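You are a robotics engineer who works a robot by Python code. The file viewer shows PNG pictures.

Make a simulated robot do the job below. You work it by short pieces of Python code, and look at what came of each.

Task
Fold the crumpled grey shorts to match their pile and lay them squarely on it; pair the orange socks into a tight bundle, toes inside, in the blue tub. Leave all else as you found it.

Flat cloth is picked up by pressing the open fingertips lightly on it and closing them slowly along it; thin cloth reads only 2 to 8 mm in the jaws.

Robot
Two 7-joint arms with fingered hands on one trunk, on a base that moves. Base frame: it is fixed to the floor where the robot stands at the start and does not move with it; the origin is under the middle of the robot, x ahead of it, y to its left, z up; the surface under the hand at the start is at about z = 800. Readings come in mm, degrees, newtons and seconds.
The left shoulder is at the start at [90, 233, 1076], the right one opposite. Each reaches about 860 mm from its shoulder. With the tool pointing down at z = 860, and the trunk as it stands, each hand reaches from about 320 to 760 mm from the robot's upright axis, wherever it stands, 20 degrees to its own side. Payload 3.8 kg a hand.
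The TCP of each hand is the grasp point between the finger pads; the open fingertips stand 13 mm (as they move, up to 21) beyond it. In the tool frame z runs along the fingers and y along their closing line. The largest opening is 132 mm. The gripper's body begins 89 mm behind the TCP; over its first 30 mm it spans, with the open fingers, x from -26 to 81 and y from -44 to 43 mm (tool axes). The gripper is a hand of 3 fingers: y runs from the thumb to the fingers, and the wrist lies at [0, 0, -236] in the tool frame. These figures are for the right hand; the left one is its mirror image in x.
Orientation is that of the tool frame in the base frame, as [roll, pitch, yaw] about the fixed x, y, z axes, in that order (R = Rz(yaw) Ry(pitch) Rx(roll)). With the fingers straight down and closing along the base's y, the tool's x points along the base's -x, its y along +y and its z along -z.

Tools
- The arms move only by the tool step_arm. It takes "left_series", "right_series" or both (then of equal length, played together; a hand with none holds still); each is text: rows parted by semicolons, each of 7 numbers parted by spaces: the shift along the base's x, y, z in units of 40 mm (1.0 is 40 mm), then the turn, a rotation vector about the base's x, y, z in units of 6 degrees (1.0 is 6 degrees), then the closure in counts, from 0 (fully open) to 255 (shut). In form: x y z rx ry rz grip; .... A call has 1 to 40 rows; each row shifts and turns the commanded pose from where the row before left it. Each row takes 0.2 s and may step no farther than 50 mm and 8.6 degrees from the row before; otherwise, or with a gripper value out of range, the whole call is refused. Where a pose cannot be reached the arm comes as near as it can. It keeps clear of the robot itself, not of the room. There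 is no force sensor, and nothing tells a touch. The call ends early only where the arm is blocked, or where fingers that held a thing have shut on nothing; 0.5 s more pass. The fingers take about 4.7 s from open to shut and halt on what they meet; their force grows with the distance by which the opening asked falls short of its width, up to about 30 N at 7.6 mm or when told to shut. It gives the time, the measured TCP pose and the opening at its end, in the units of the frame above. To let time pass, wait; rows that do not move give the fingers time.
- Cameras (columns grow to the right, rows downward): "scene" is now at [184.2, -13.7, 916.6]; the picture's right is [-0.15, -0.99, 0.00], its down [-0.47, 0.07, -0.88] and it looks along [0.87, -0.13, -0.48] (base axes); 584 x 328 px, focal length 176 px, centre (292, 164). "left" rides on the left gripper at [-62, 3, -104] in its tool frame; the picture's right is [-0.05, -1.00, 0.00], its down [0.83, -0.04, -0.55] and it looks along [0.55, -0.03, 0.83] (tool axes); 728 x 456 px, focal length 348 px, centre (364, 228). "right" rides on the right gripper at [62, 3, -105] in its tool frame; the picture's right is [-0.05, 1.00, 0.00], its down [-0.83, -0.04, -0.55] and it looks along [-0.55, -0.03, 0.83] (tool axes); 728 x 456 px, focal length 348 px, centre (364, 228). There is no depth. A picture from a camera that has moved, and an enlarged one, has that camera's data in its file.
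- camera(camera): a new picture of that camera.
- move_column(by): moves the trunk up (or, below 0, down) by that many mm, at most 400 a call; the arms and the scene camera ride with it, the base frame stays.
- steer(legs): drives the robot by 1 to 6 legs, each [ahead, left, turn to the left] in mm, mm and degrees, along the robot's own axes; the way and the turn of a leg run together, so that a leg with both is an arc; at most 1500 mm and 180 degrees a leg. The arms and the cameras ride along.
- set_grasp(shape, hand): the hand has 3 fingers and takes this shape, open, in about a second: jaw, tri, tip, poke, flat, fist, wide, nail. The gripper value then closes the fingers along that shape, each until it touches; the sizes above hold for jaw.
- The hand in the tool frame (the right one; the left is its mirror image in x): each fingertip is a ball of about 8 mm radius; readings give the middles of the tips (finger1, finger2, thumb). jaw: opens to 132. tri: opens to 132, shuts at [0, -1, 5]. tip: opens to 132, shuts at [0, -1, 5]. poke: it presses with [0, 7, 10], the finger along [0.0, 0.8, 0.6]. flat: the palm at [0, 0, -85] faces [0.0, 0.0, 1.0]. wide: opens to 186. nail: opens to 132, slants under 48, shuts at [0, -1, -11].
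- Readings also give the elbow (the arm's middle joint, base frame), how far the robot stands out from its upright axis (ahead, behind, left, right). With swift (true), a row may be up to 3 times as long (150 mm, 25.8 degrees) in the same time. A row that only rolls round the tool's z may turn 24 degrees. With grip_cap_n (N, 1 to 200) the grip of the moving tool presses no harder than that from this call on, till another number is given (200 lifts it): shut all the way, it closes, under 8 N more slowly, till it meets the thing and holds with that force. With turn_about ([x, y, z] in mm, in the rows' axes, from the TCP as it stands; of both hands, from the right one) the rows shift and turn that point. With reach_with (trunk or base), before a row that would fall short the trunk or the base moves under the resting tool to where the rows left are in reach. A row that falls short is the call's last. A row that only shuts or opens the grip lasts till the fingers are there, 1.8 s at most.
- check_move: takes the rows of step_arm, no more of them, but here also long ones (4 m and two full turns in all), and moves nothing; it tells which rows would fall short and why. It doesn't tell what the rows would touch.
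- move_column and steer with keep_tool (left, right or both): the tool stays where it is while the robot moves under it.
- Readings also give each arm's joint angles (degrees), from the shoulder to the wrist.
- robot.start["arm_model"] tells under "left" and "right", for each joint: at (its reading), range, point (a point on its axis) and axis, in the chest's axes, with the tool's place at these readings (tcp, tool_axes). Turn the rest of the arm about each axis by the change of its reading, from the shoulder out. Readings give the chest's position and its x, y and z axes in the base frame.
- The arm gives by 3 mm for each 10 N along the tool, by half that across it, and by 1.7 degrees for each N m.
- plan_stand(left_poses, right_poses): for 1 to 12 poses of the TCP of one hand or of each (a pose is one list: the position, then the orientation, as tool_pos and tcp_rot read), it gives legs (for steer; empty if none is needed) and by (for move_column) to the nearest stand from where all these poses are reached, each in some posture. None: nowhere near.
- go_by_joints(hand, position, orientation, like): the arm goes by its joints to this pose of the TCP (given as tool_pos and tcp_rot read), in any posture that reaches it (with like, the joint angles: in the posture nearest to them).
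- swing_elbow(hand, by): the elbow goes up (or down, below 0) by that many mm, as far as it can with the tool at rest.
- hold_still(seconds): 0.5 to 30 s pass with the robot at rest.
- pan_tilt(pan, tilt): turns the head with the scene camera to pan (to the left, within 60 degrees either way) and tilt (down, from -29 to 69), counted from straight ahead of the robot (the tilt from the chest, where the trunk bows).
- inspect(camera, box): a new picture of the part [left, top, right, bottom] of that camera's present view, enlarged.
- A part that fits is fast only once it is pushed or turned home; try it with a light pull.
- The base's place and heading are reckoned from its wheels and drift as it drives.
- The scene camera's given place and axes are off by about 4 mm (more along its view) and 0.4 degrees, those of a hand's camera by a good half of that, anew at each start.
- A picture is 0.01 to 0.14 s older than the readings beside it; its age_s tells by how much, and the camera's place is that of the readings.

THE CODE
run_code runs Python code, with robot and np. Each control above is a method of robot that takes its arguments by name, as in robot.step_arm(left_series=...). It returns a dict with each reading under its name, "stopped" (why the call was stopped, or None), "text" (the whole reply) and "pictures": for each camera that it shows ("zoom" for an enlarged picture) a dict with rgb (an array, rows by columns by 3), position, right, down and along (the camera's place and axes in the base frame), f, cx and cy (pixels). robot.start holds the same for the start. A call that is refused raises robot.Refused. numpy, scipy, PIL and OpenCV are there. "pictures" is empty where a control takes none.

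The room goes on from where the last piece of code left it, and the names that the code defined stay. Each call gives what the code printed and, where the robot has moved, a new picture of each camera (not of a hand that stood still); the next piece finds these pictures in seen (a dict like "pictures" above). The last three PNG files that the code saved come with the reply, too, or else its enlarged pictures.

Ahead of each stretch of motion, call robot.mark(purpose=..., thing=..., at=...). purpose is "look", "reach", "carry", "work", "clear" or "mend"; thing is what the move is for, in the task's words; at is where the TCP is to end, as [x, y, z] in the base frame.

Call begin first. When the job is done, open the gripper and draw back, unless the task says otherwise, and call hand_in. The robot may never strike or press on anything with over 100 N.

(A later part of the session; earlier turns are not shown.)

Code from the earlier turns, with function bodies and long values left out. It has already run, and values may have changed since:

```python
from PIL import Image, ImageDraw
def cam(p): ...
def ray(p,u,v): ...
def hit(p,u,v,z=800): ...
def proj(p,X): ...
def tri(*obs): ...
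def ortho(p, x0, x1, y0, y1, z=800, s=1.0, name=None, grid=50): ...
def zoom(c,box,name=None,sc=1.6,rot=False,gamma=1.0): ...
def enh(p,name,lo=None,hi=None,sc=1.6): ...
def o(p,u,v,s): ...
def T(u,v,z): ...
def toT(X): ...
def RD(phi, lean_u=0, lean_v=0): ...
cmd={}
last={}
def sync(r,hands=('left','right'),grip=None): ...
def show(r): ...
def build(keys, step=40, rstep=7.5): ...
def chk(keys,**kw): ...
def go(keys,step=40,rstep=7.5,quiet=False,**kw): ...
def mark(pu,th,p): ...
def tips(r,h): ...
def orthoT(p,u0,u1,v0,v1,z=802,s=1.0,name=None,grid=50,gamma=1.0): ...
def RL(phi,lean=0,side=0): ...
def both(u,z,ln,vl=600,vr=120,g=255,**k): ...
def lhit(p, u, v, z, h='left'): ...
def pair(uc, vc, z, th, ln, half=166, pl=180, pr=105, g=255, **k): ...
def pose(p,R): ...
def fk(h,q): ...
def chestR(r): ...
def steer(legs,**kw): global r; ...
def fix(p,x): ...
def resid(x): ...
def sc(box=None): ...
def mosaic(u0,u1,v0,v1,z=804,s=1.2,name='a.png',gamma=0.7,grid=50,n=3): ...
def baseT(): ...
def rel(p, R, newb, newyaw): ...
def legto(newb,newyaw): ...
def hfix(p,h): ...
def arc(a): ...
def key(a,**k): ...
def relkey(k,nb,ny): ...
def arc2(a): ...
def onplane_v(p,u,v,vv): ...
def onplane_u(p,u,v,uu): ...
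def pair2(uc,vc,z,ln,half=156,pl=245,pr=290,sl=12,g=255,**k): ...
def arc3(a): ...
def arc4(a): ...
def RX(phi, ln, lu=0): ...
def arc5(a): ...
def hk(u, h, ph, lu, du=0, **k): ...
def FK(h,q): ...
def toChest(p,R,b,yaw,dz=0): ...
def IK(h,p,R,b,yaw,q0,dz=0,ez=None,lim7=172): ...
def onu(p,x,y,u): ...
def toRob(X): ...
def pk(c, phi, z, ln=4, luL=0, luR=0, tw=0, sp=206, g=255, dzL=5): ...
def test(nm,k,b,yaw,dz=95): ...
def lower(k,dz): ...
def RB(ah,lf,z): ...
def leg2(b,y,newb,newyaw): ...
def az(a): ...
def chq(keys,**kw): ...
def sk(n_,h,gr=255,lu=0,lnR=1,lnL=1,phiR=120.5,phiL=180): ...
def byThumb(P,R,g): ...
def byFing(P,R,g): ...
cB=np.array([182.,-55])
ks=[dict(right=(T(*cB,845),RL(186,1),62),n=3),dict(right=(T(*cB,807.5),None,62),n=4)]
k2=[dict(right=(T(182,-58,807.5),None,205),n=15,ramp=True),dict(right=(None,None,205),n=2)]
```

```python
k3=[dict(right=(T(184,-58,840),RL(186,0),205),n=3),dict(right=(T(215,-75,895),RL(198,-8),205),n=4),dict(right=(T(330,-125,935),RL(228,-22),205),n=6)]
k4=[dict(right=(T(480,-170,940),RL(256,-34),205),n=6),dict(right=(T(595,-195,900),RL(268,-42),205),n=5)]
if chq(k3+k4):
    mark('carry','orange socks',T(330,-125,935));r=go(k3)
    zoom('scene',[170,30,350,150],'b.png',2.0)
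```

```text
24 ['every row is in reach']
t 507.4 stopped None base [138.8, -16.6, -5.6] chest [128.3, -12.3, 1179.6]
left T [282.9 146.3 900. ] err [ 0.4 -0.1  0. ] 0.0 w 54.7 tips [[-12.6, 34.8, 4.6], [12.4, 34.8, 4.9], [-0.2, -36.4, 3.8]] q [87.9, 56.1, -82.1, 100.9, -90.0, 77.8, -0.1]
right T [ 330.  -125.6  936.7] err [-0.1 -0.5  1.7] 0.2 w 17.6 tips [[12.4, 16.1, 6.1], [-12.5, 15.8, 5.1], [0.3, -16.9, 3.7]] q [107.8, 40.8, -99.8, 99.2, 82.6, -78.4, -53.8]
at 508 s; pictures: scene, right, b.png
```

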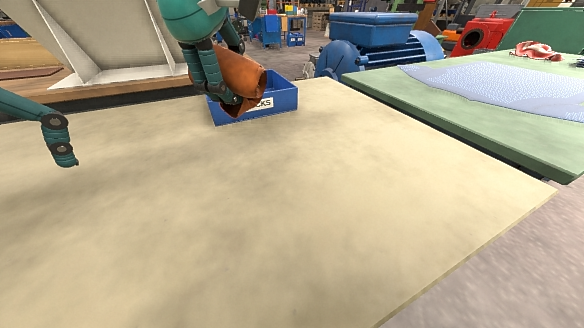

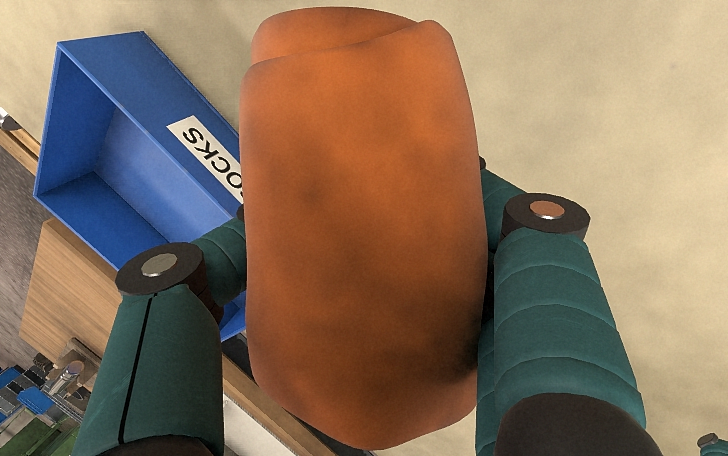

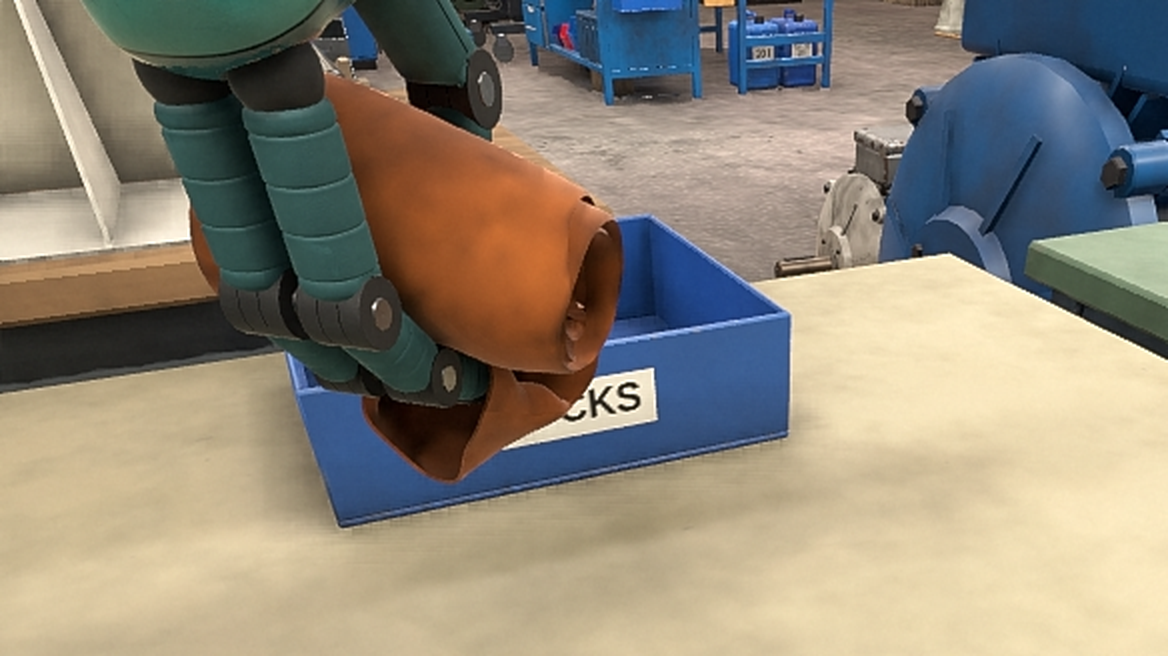

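```python
NB,NY=(-140,35),18
k4=[dict(right=(T(450,-165,945),RL(250,-18),205),n=5),dict(right=(T(552,-195,925),RL(268,-10),205),n=5),dict(right=(T(560,-196,855),RL(268,-8),205),n=4),dict(right=(T(580,-197,825),RL(268,-8),205),n=4)]
if chq([relkey(k,NB,NY) for k in [dict(right=tuple(cmd['right']))]+k4]):
    mark('carry','orange socks',T(330,-125,935))
    steer([legto(NB,NY)],keep_tool='right')
    r=robot.pan_tilt(pan=-38,tilt=30);last.update(r)
    pr=hfix(robot.camera(camera='right')['pictures']['right'],'right')
    zs=sc([200,90,400,210]);Image.fromarray((255*(zs['rgb']/255.)**0.7).astype(np.uint8)).resize((1168,656),Image.LANCZOS).save('b.png')
```

```text
24 ['every row is in reach']
t 510.4 stopped None base [184.6, 58.4, 10.2] chest [172.2, 55.0, 1178.9]
left T [247.  340.3 900.2] err [0. 0. 0.] 0.0 w 54.7 tips [[-12.6, 34.8, 4.6], [12.4, 34.8, 4.9], [-0.2, -36.4, 3.8]] q [88.1, 56.3, -82.0, 101.1, -90.0, 77.8, 0.0]
right T [ 329.8 -121.9  936.9] err [0. 0. 0.] 0.0 w 17.6 tips [[12.4, 16.1, 6.1], [-12.5, 15.8, 5.1], [0.3, -16.9, 3.7]] q [106.9, 74.4, -107.5, 128.7, 76.1, -78.7, -42.9]
base T [-138.   39.    0.] 18.3
at 512 s; pictures: scene, right, left, b.png
```

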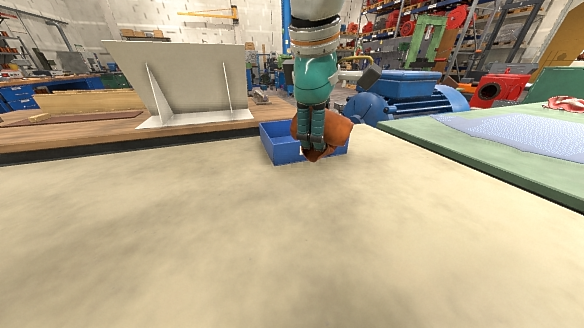

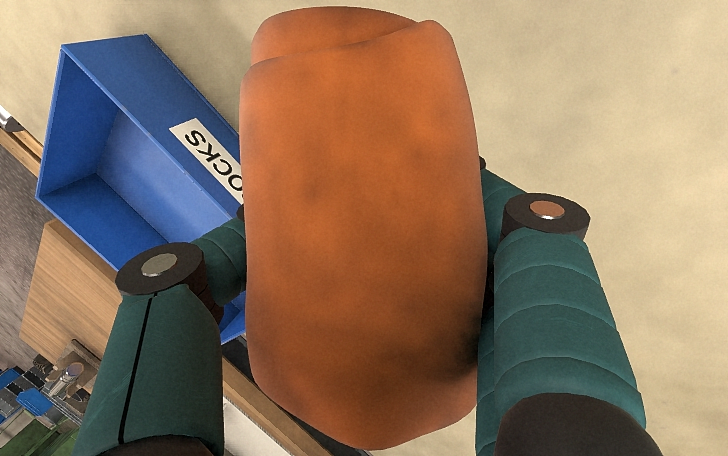

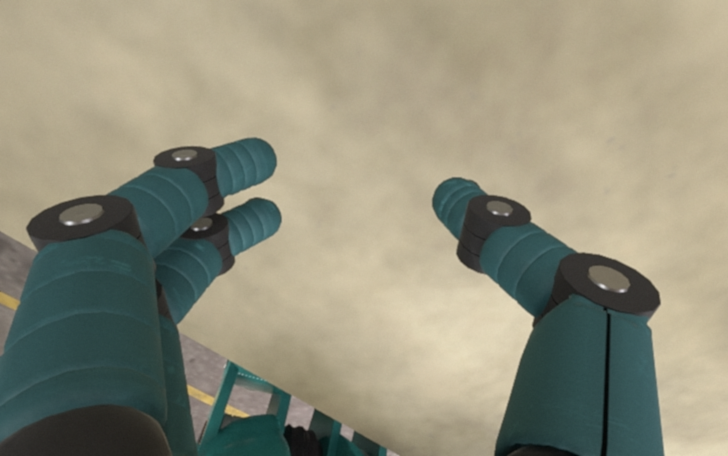

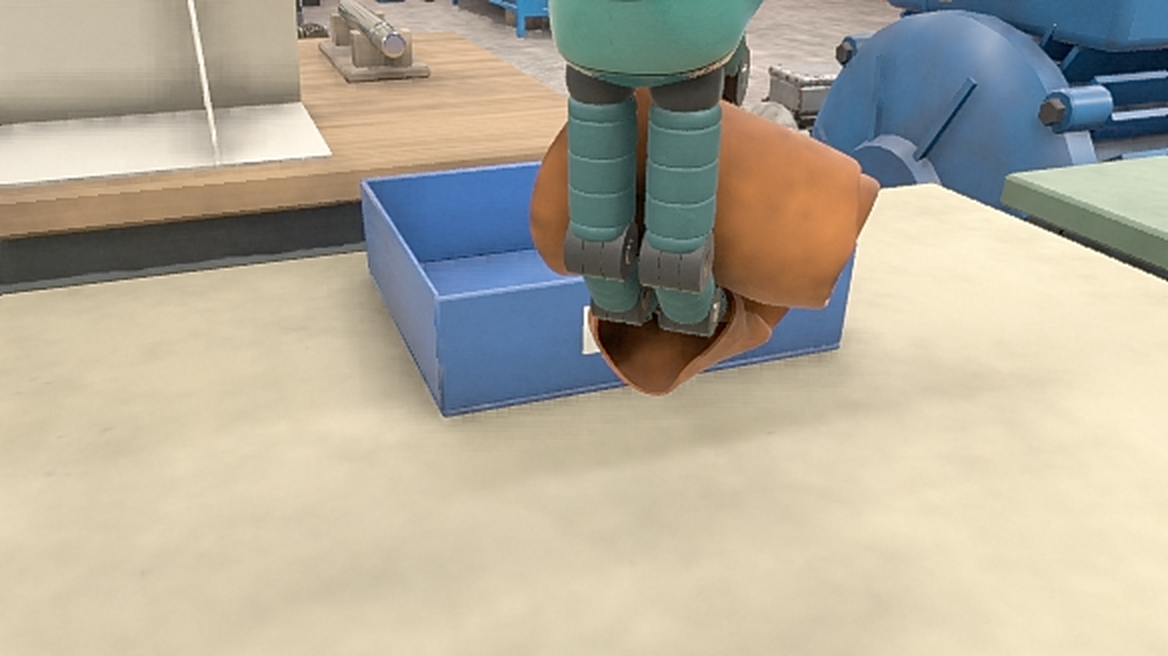

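```python
print('R',toT(hit(pr,146,34,798)).round(),toT(hit(pr,61,45,866)).round(),toT(hit(pr,34,196,866)).round())
print('S',toT(hit(*o(zs,444,416,2),802)).round(),toT(hit(*o(zs,838,347,2),802)).round(),toT(hit(*o(zs,437,297,2),870)).round(),toT(hit(*o(zs,362,181,2),870)).round())
fr=toT(hit(pr,146,34,798));du=fr[0]-476;dv=fr[1]+319;print(du,dv)
k4=[dict(right=(T(450,-165,945),RL(250,-18),205),n=5),dict(right=(T(552+du,-195+dv,925),RL(268,-10),205),n=5),dict(right=(T(560+du,-196+dv,858),RL(268,-8),205),n=4),dict(right=(T(580+du,-197+dv,827),RL(268,-8),205),n=4)]
if abs(du)<15 and abs(dv)<15 and chq(k4):
    mark('carry','orange socks',k4[-1]['right'][0]);r=go(k4)
    zoom('scene',[250,100,370,175],'b.png',2.0,gamma=0.7)
```

```text
R [ 483. -315.  798.] [ 482. -314.  866.] [ 697. -317.  866.]
S [482. -64. 802.] [ 478. -308.  802.] [482. -65. 870.] [693. -67. 870.]
6.866504372085217 3.5321022727151217
18 ['every row is in reach']
t 515.7 stopped None base [184.6, 58.6, 10.2] chest [172.6, 55.2, 1179.0]
left T [247.4 340.6 900. ] err [ 0.4  0.2 -0.2] 0.0 w 54.7 tips [[-12.6, 34.8, 4.6], [12.4, 34.8, 4.9], [-0.2, -36.4, 3.8]] q [88.1, 56.2, -82.0, 101.1, -90.0, 77.8, -0.1]
right T [ 586.7 -193.3  826.5] err [-0.2  0.2 -0.5] 0.2 w 17.4 tips [[12.4, 16.1, 6.1], [-12.5, 15.8, 5.1], [0.3, -16.9, 3.7]] q [82.3, 53.5, -97.2, 40.2, 109.7, -60.9, -158.5]
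at 516 s; pictures: scene, right, b.png
```

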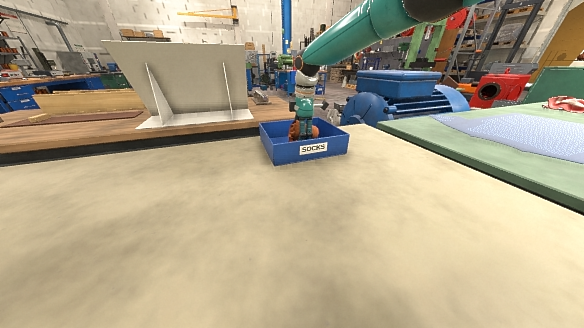

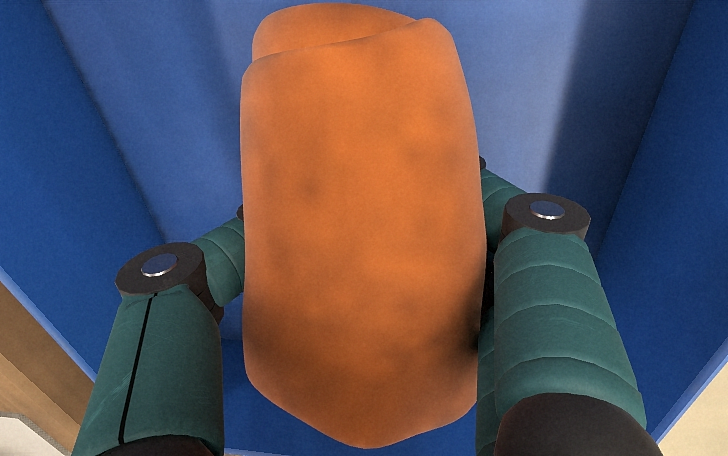

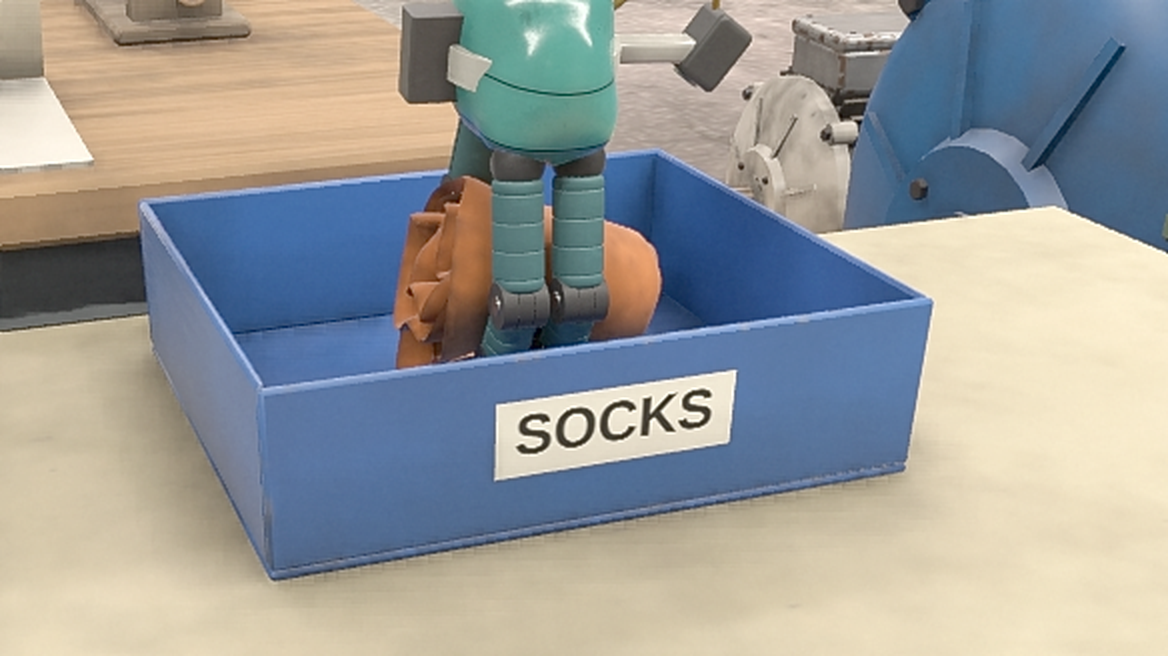

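```python
ks=[dict(right=(T(587,-193.5,823),RL(268,-7),205),n=1),dict(right=(T(585,-193.5,824.5),RL(268,-6),80),n=14,ramp=True),dict(right=(None,None,80),n=1)]
if chq(ks):
    mark('clear','orange socks',T(585,-193,824));r=go(ks)
    zoom('scene',[250,100,370,175],'b.png',2.0,gamma=0.7)
```

```text
16 ['every row is in reach']
t 519.3 stopped None base [184.6, 58.6, 10.2] chest [172.6, 55.2, 1179.0]
left T [247.4 340.7 899.9] err [ 0.4  0.3 -0.3] 0.0 w 54.7 tips [[-12.6, 34.8, 4.6], [12.4, 34.8, 4.9], [-0.2, -36.4, 3.8]] q [88.1, 56.2, -82.0, 101.1, -90.0, 77.8, -0.1]
right T [ 585.8 -193.1  823.8] err [ 0.9  0.3 -0.7] 0.3 w 87.8 tips [[12.1, 53.3, 5.4], [-11.7, 53.2, 5.4], [-0.5, -54.3, 3.7]] q [81.6, 50.7, -96.1, 34.2, 111.3, -64.1, -162.0]
at 519 s; pictures: scene, right, b.png
```

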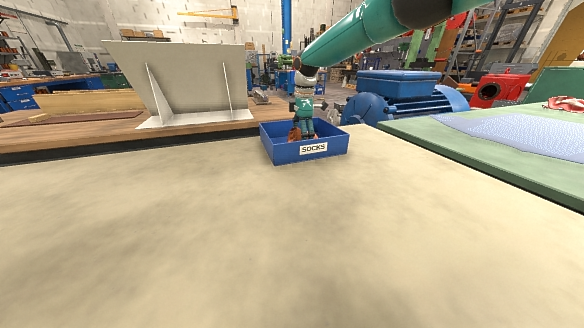

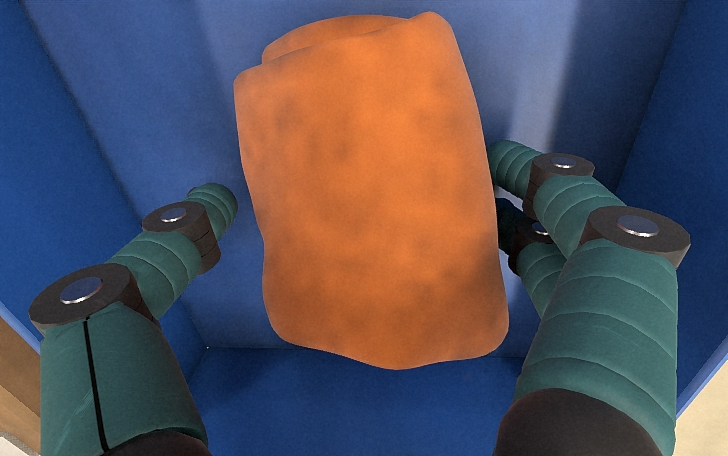

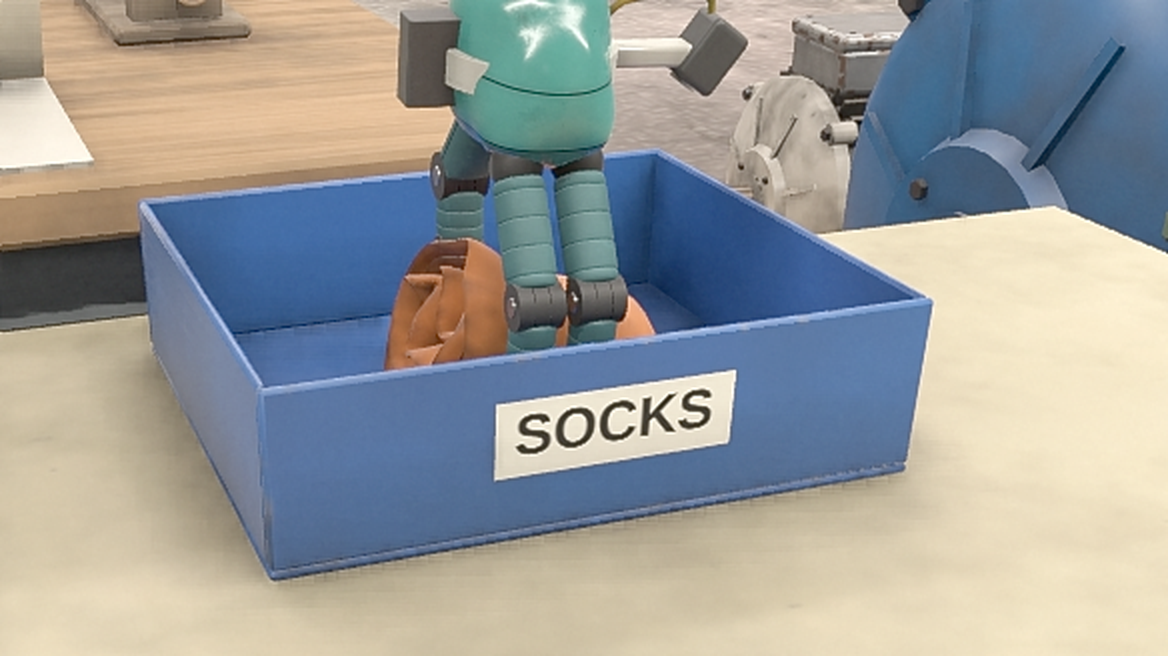

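```python
ks=[dict(right=(T(580,-193.5,850),RL(268,-6),75),n=4),dict(right=(T(578,-193.5,895),RL(268,-8),75),n=3),dict(right=(T(560,-200,945),RL(268,-12),75),n=3)]
if chq(ks):
    mark('clear','orange socks',T(560,-200,945));r=go(ks)
    pr=hfix(robot.camera(camera='right')['pictures']['right'],'right')
    orthoT(pr,470,710,-330,-50,z=830,s=3.2,name='a.png',grid=20)
    zoom('scene',[250,100,370,175],'b.png',2.0,gamma=0.7)
```

```text
10 ['every row is in reach']
t 521.8 stopped None base [184.6, 58.6, 10.2] chest [173.3, 55.3, 1178.6]
left T [247.7 340.9 899.7] err [ 0.8  0.5 -0.5] 0.0 w 54.7 tips [[-12.6, 34.8, 4.6], [12.4, 34.8, 4.9], [-0.2, -36.4, 3.8]] q [88.2, 56.3, -82.0, 101.2, -90.0, 77.9, 0.0]
right T [ 560.5 -199.7  944.4] err [ 0.6  0.2 -0.6] 0.2 w 91.8 tips [[12.0, 53.9, 5.2], [-11.3, 54.2, 5.0], [0.0, -56.2, 3.8]] q [95.8, 71.4, -100.0, 68.5, 102.9, -64.0, -144.3]
at 522 s; pictures: scene, right, a.png, b.png
```

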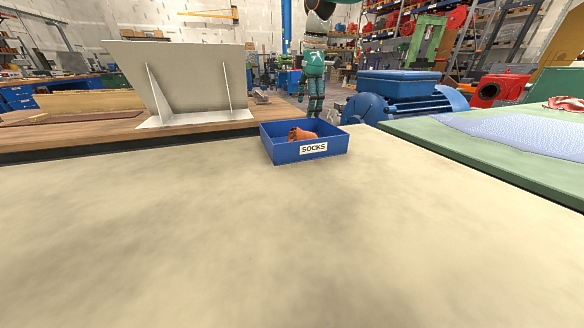

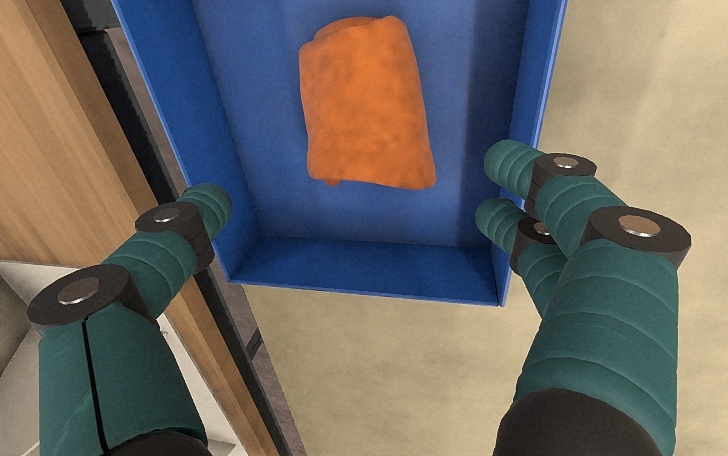

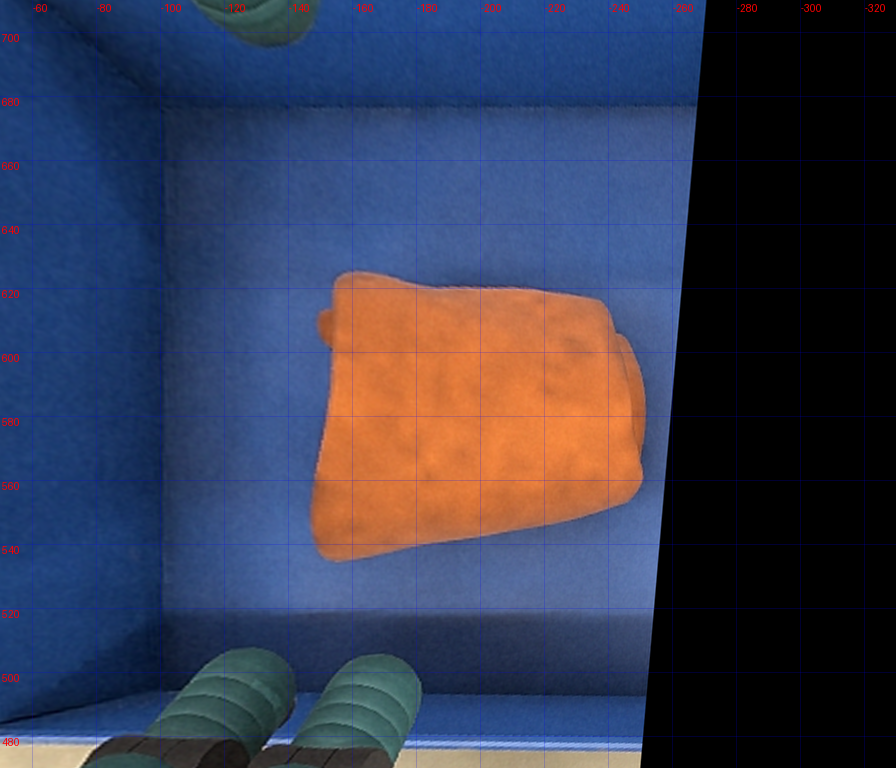

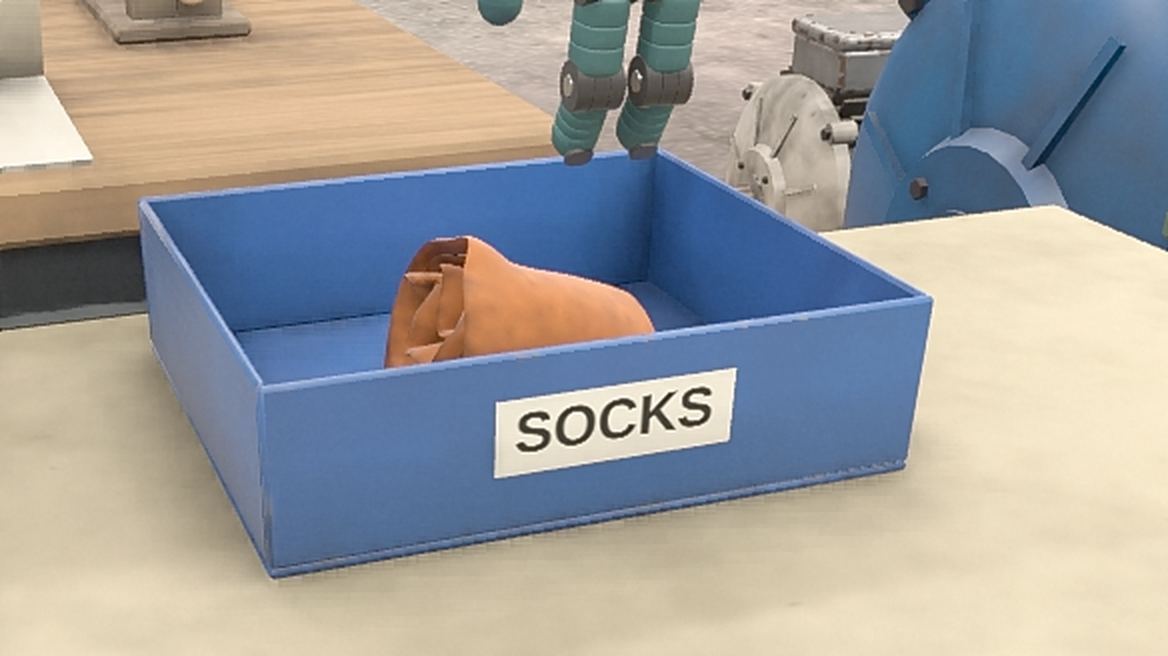

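```python
b,y=baseT()
ks=[dict(right=(T(480,-195,1010),RL(255,-10),0),left=(RB(440,200,960),None,0),n=5),dict(right=(RB(400,-240,1050),RL(y+205,0),0),left=(RB(400,240,1050),RL(y+165,0),0),n=9)]
if chq(ks):
    mark('clear','orange socks',RB(400,-240,1050));r=go(ks)
    zoom('scene',[250,100,370,175],'a.png',2.0,gamma=0.7)
    r=robot.pan_tilt(pan=25,tilt=25);last.update(r)
    p=sc();uv,_=proj(p,T(480,885,830)[None]);x,y_=uv[0];print(x,y_)
    zoom('scene',[int(x-50),int(y_-28),int(x+50),int(y_+28)],'b.png',2.0,gamma=0.7)
```

```text
14 ['every row is in reach']
t 525.7 stopped None base [184.6, 58.6, 10.2] chest [172.0, 55.1, 1179.6]
left T [ 164.2  393.5 1048.9] err [-1.8  0.8 -1.1] 0.1 w 131.5 tips [[-11.8, 74.0, 4.6], [12.0, 73.5, 5.2], [-0.2, -75.2, 4.1]] q [94.9, 77.8, -70.2, 115.8, -74.9, 91.3, -45.6]
right T [ 317.6  -63.1 1049. ] err [ 0.7 -0.4 -1. ] 0.2 w 131.5 tips [[11.7, 73.6, 5.6], [-12.1, 74.4, 4.9], [0.0, -74.6, 4.1]] q [118.0, 78.5, -99.8, 115.8, 111.3, -78.7, -59.4]
242.37582765899967 136.93102650443154
at 527 s; pictures: scene, right, left, a.png, b.png
```

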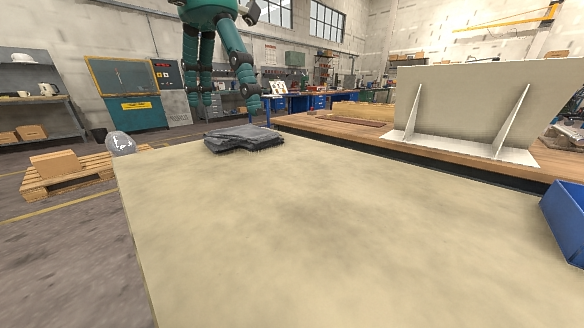

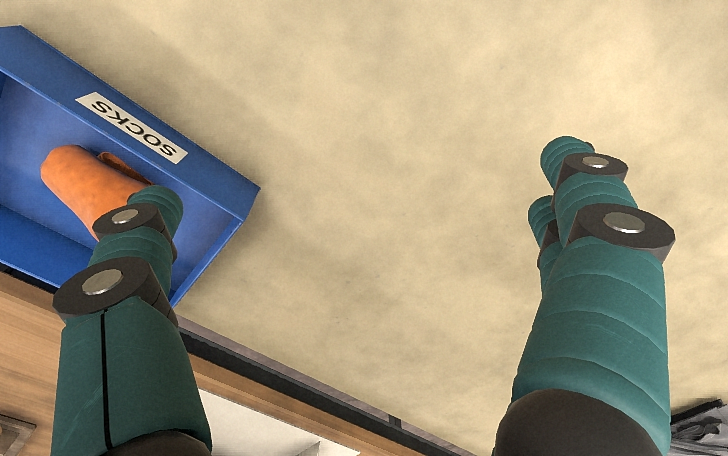

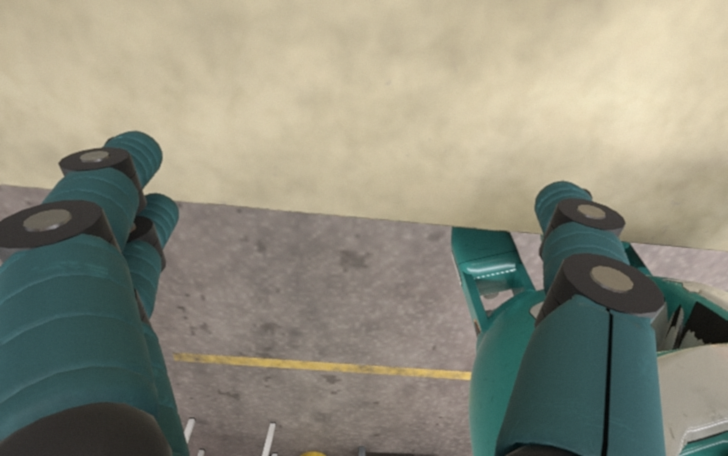

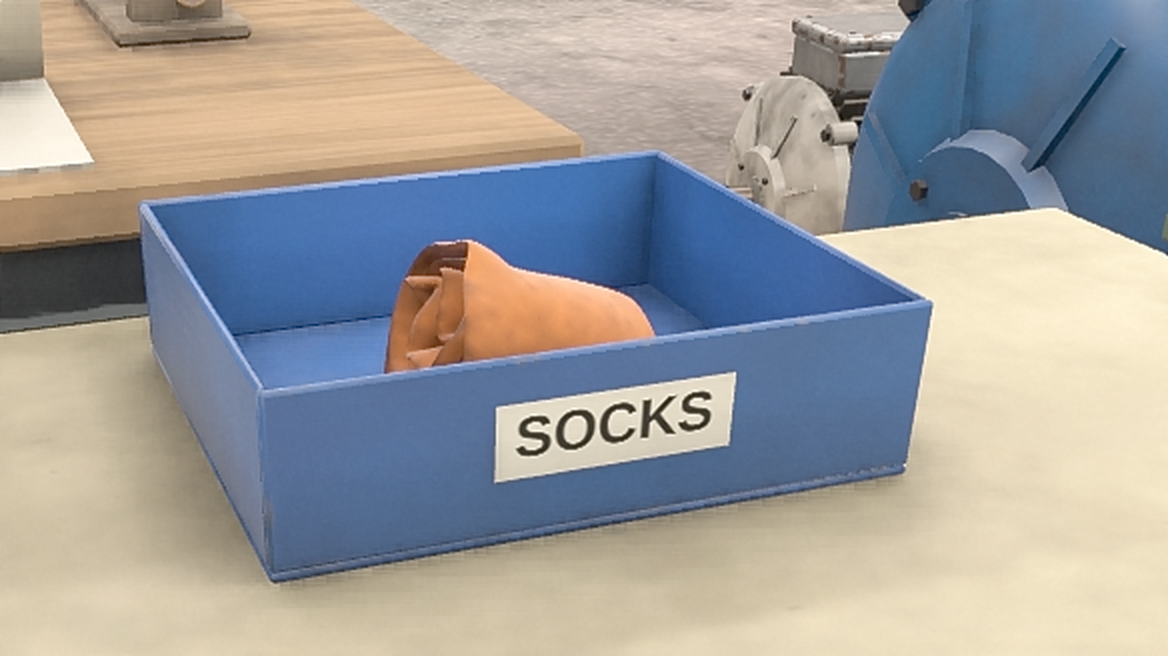

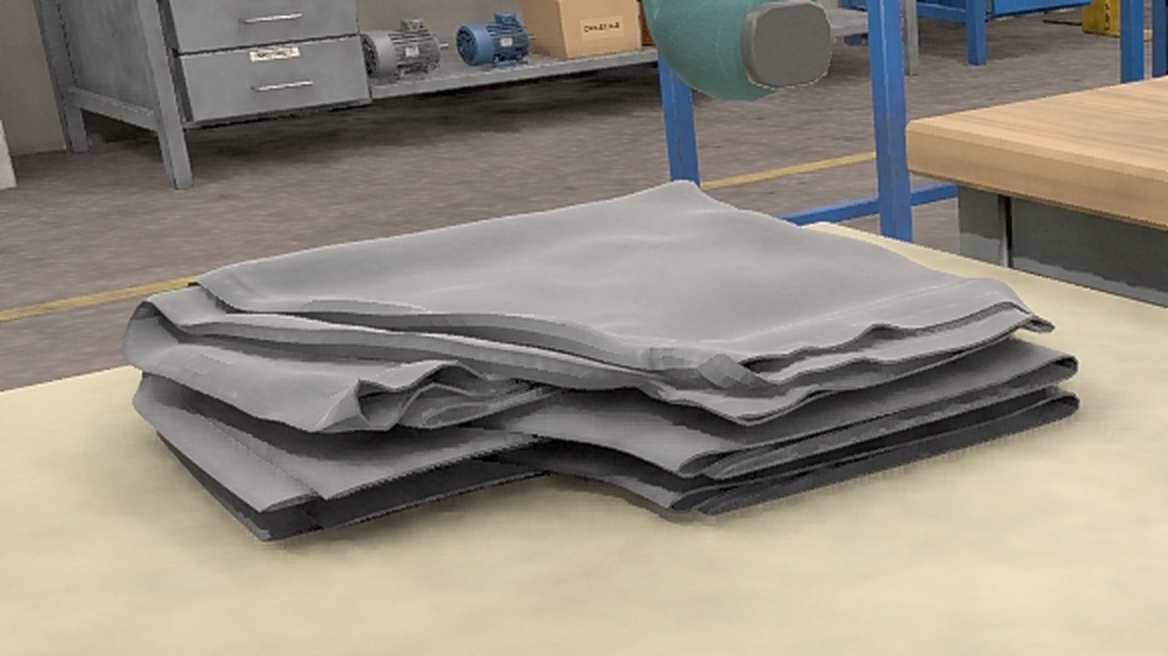

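Request:
hand_in()

```text
Handed in.
```

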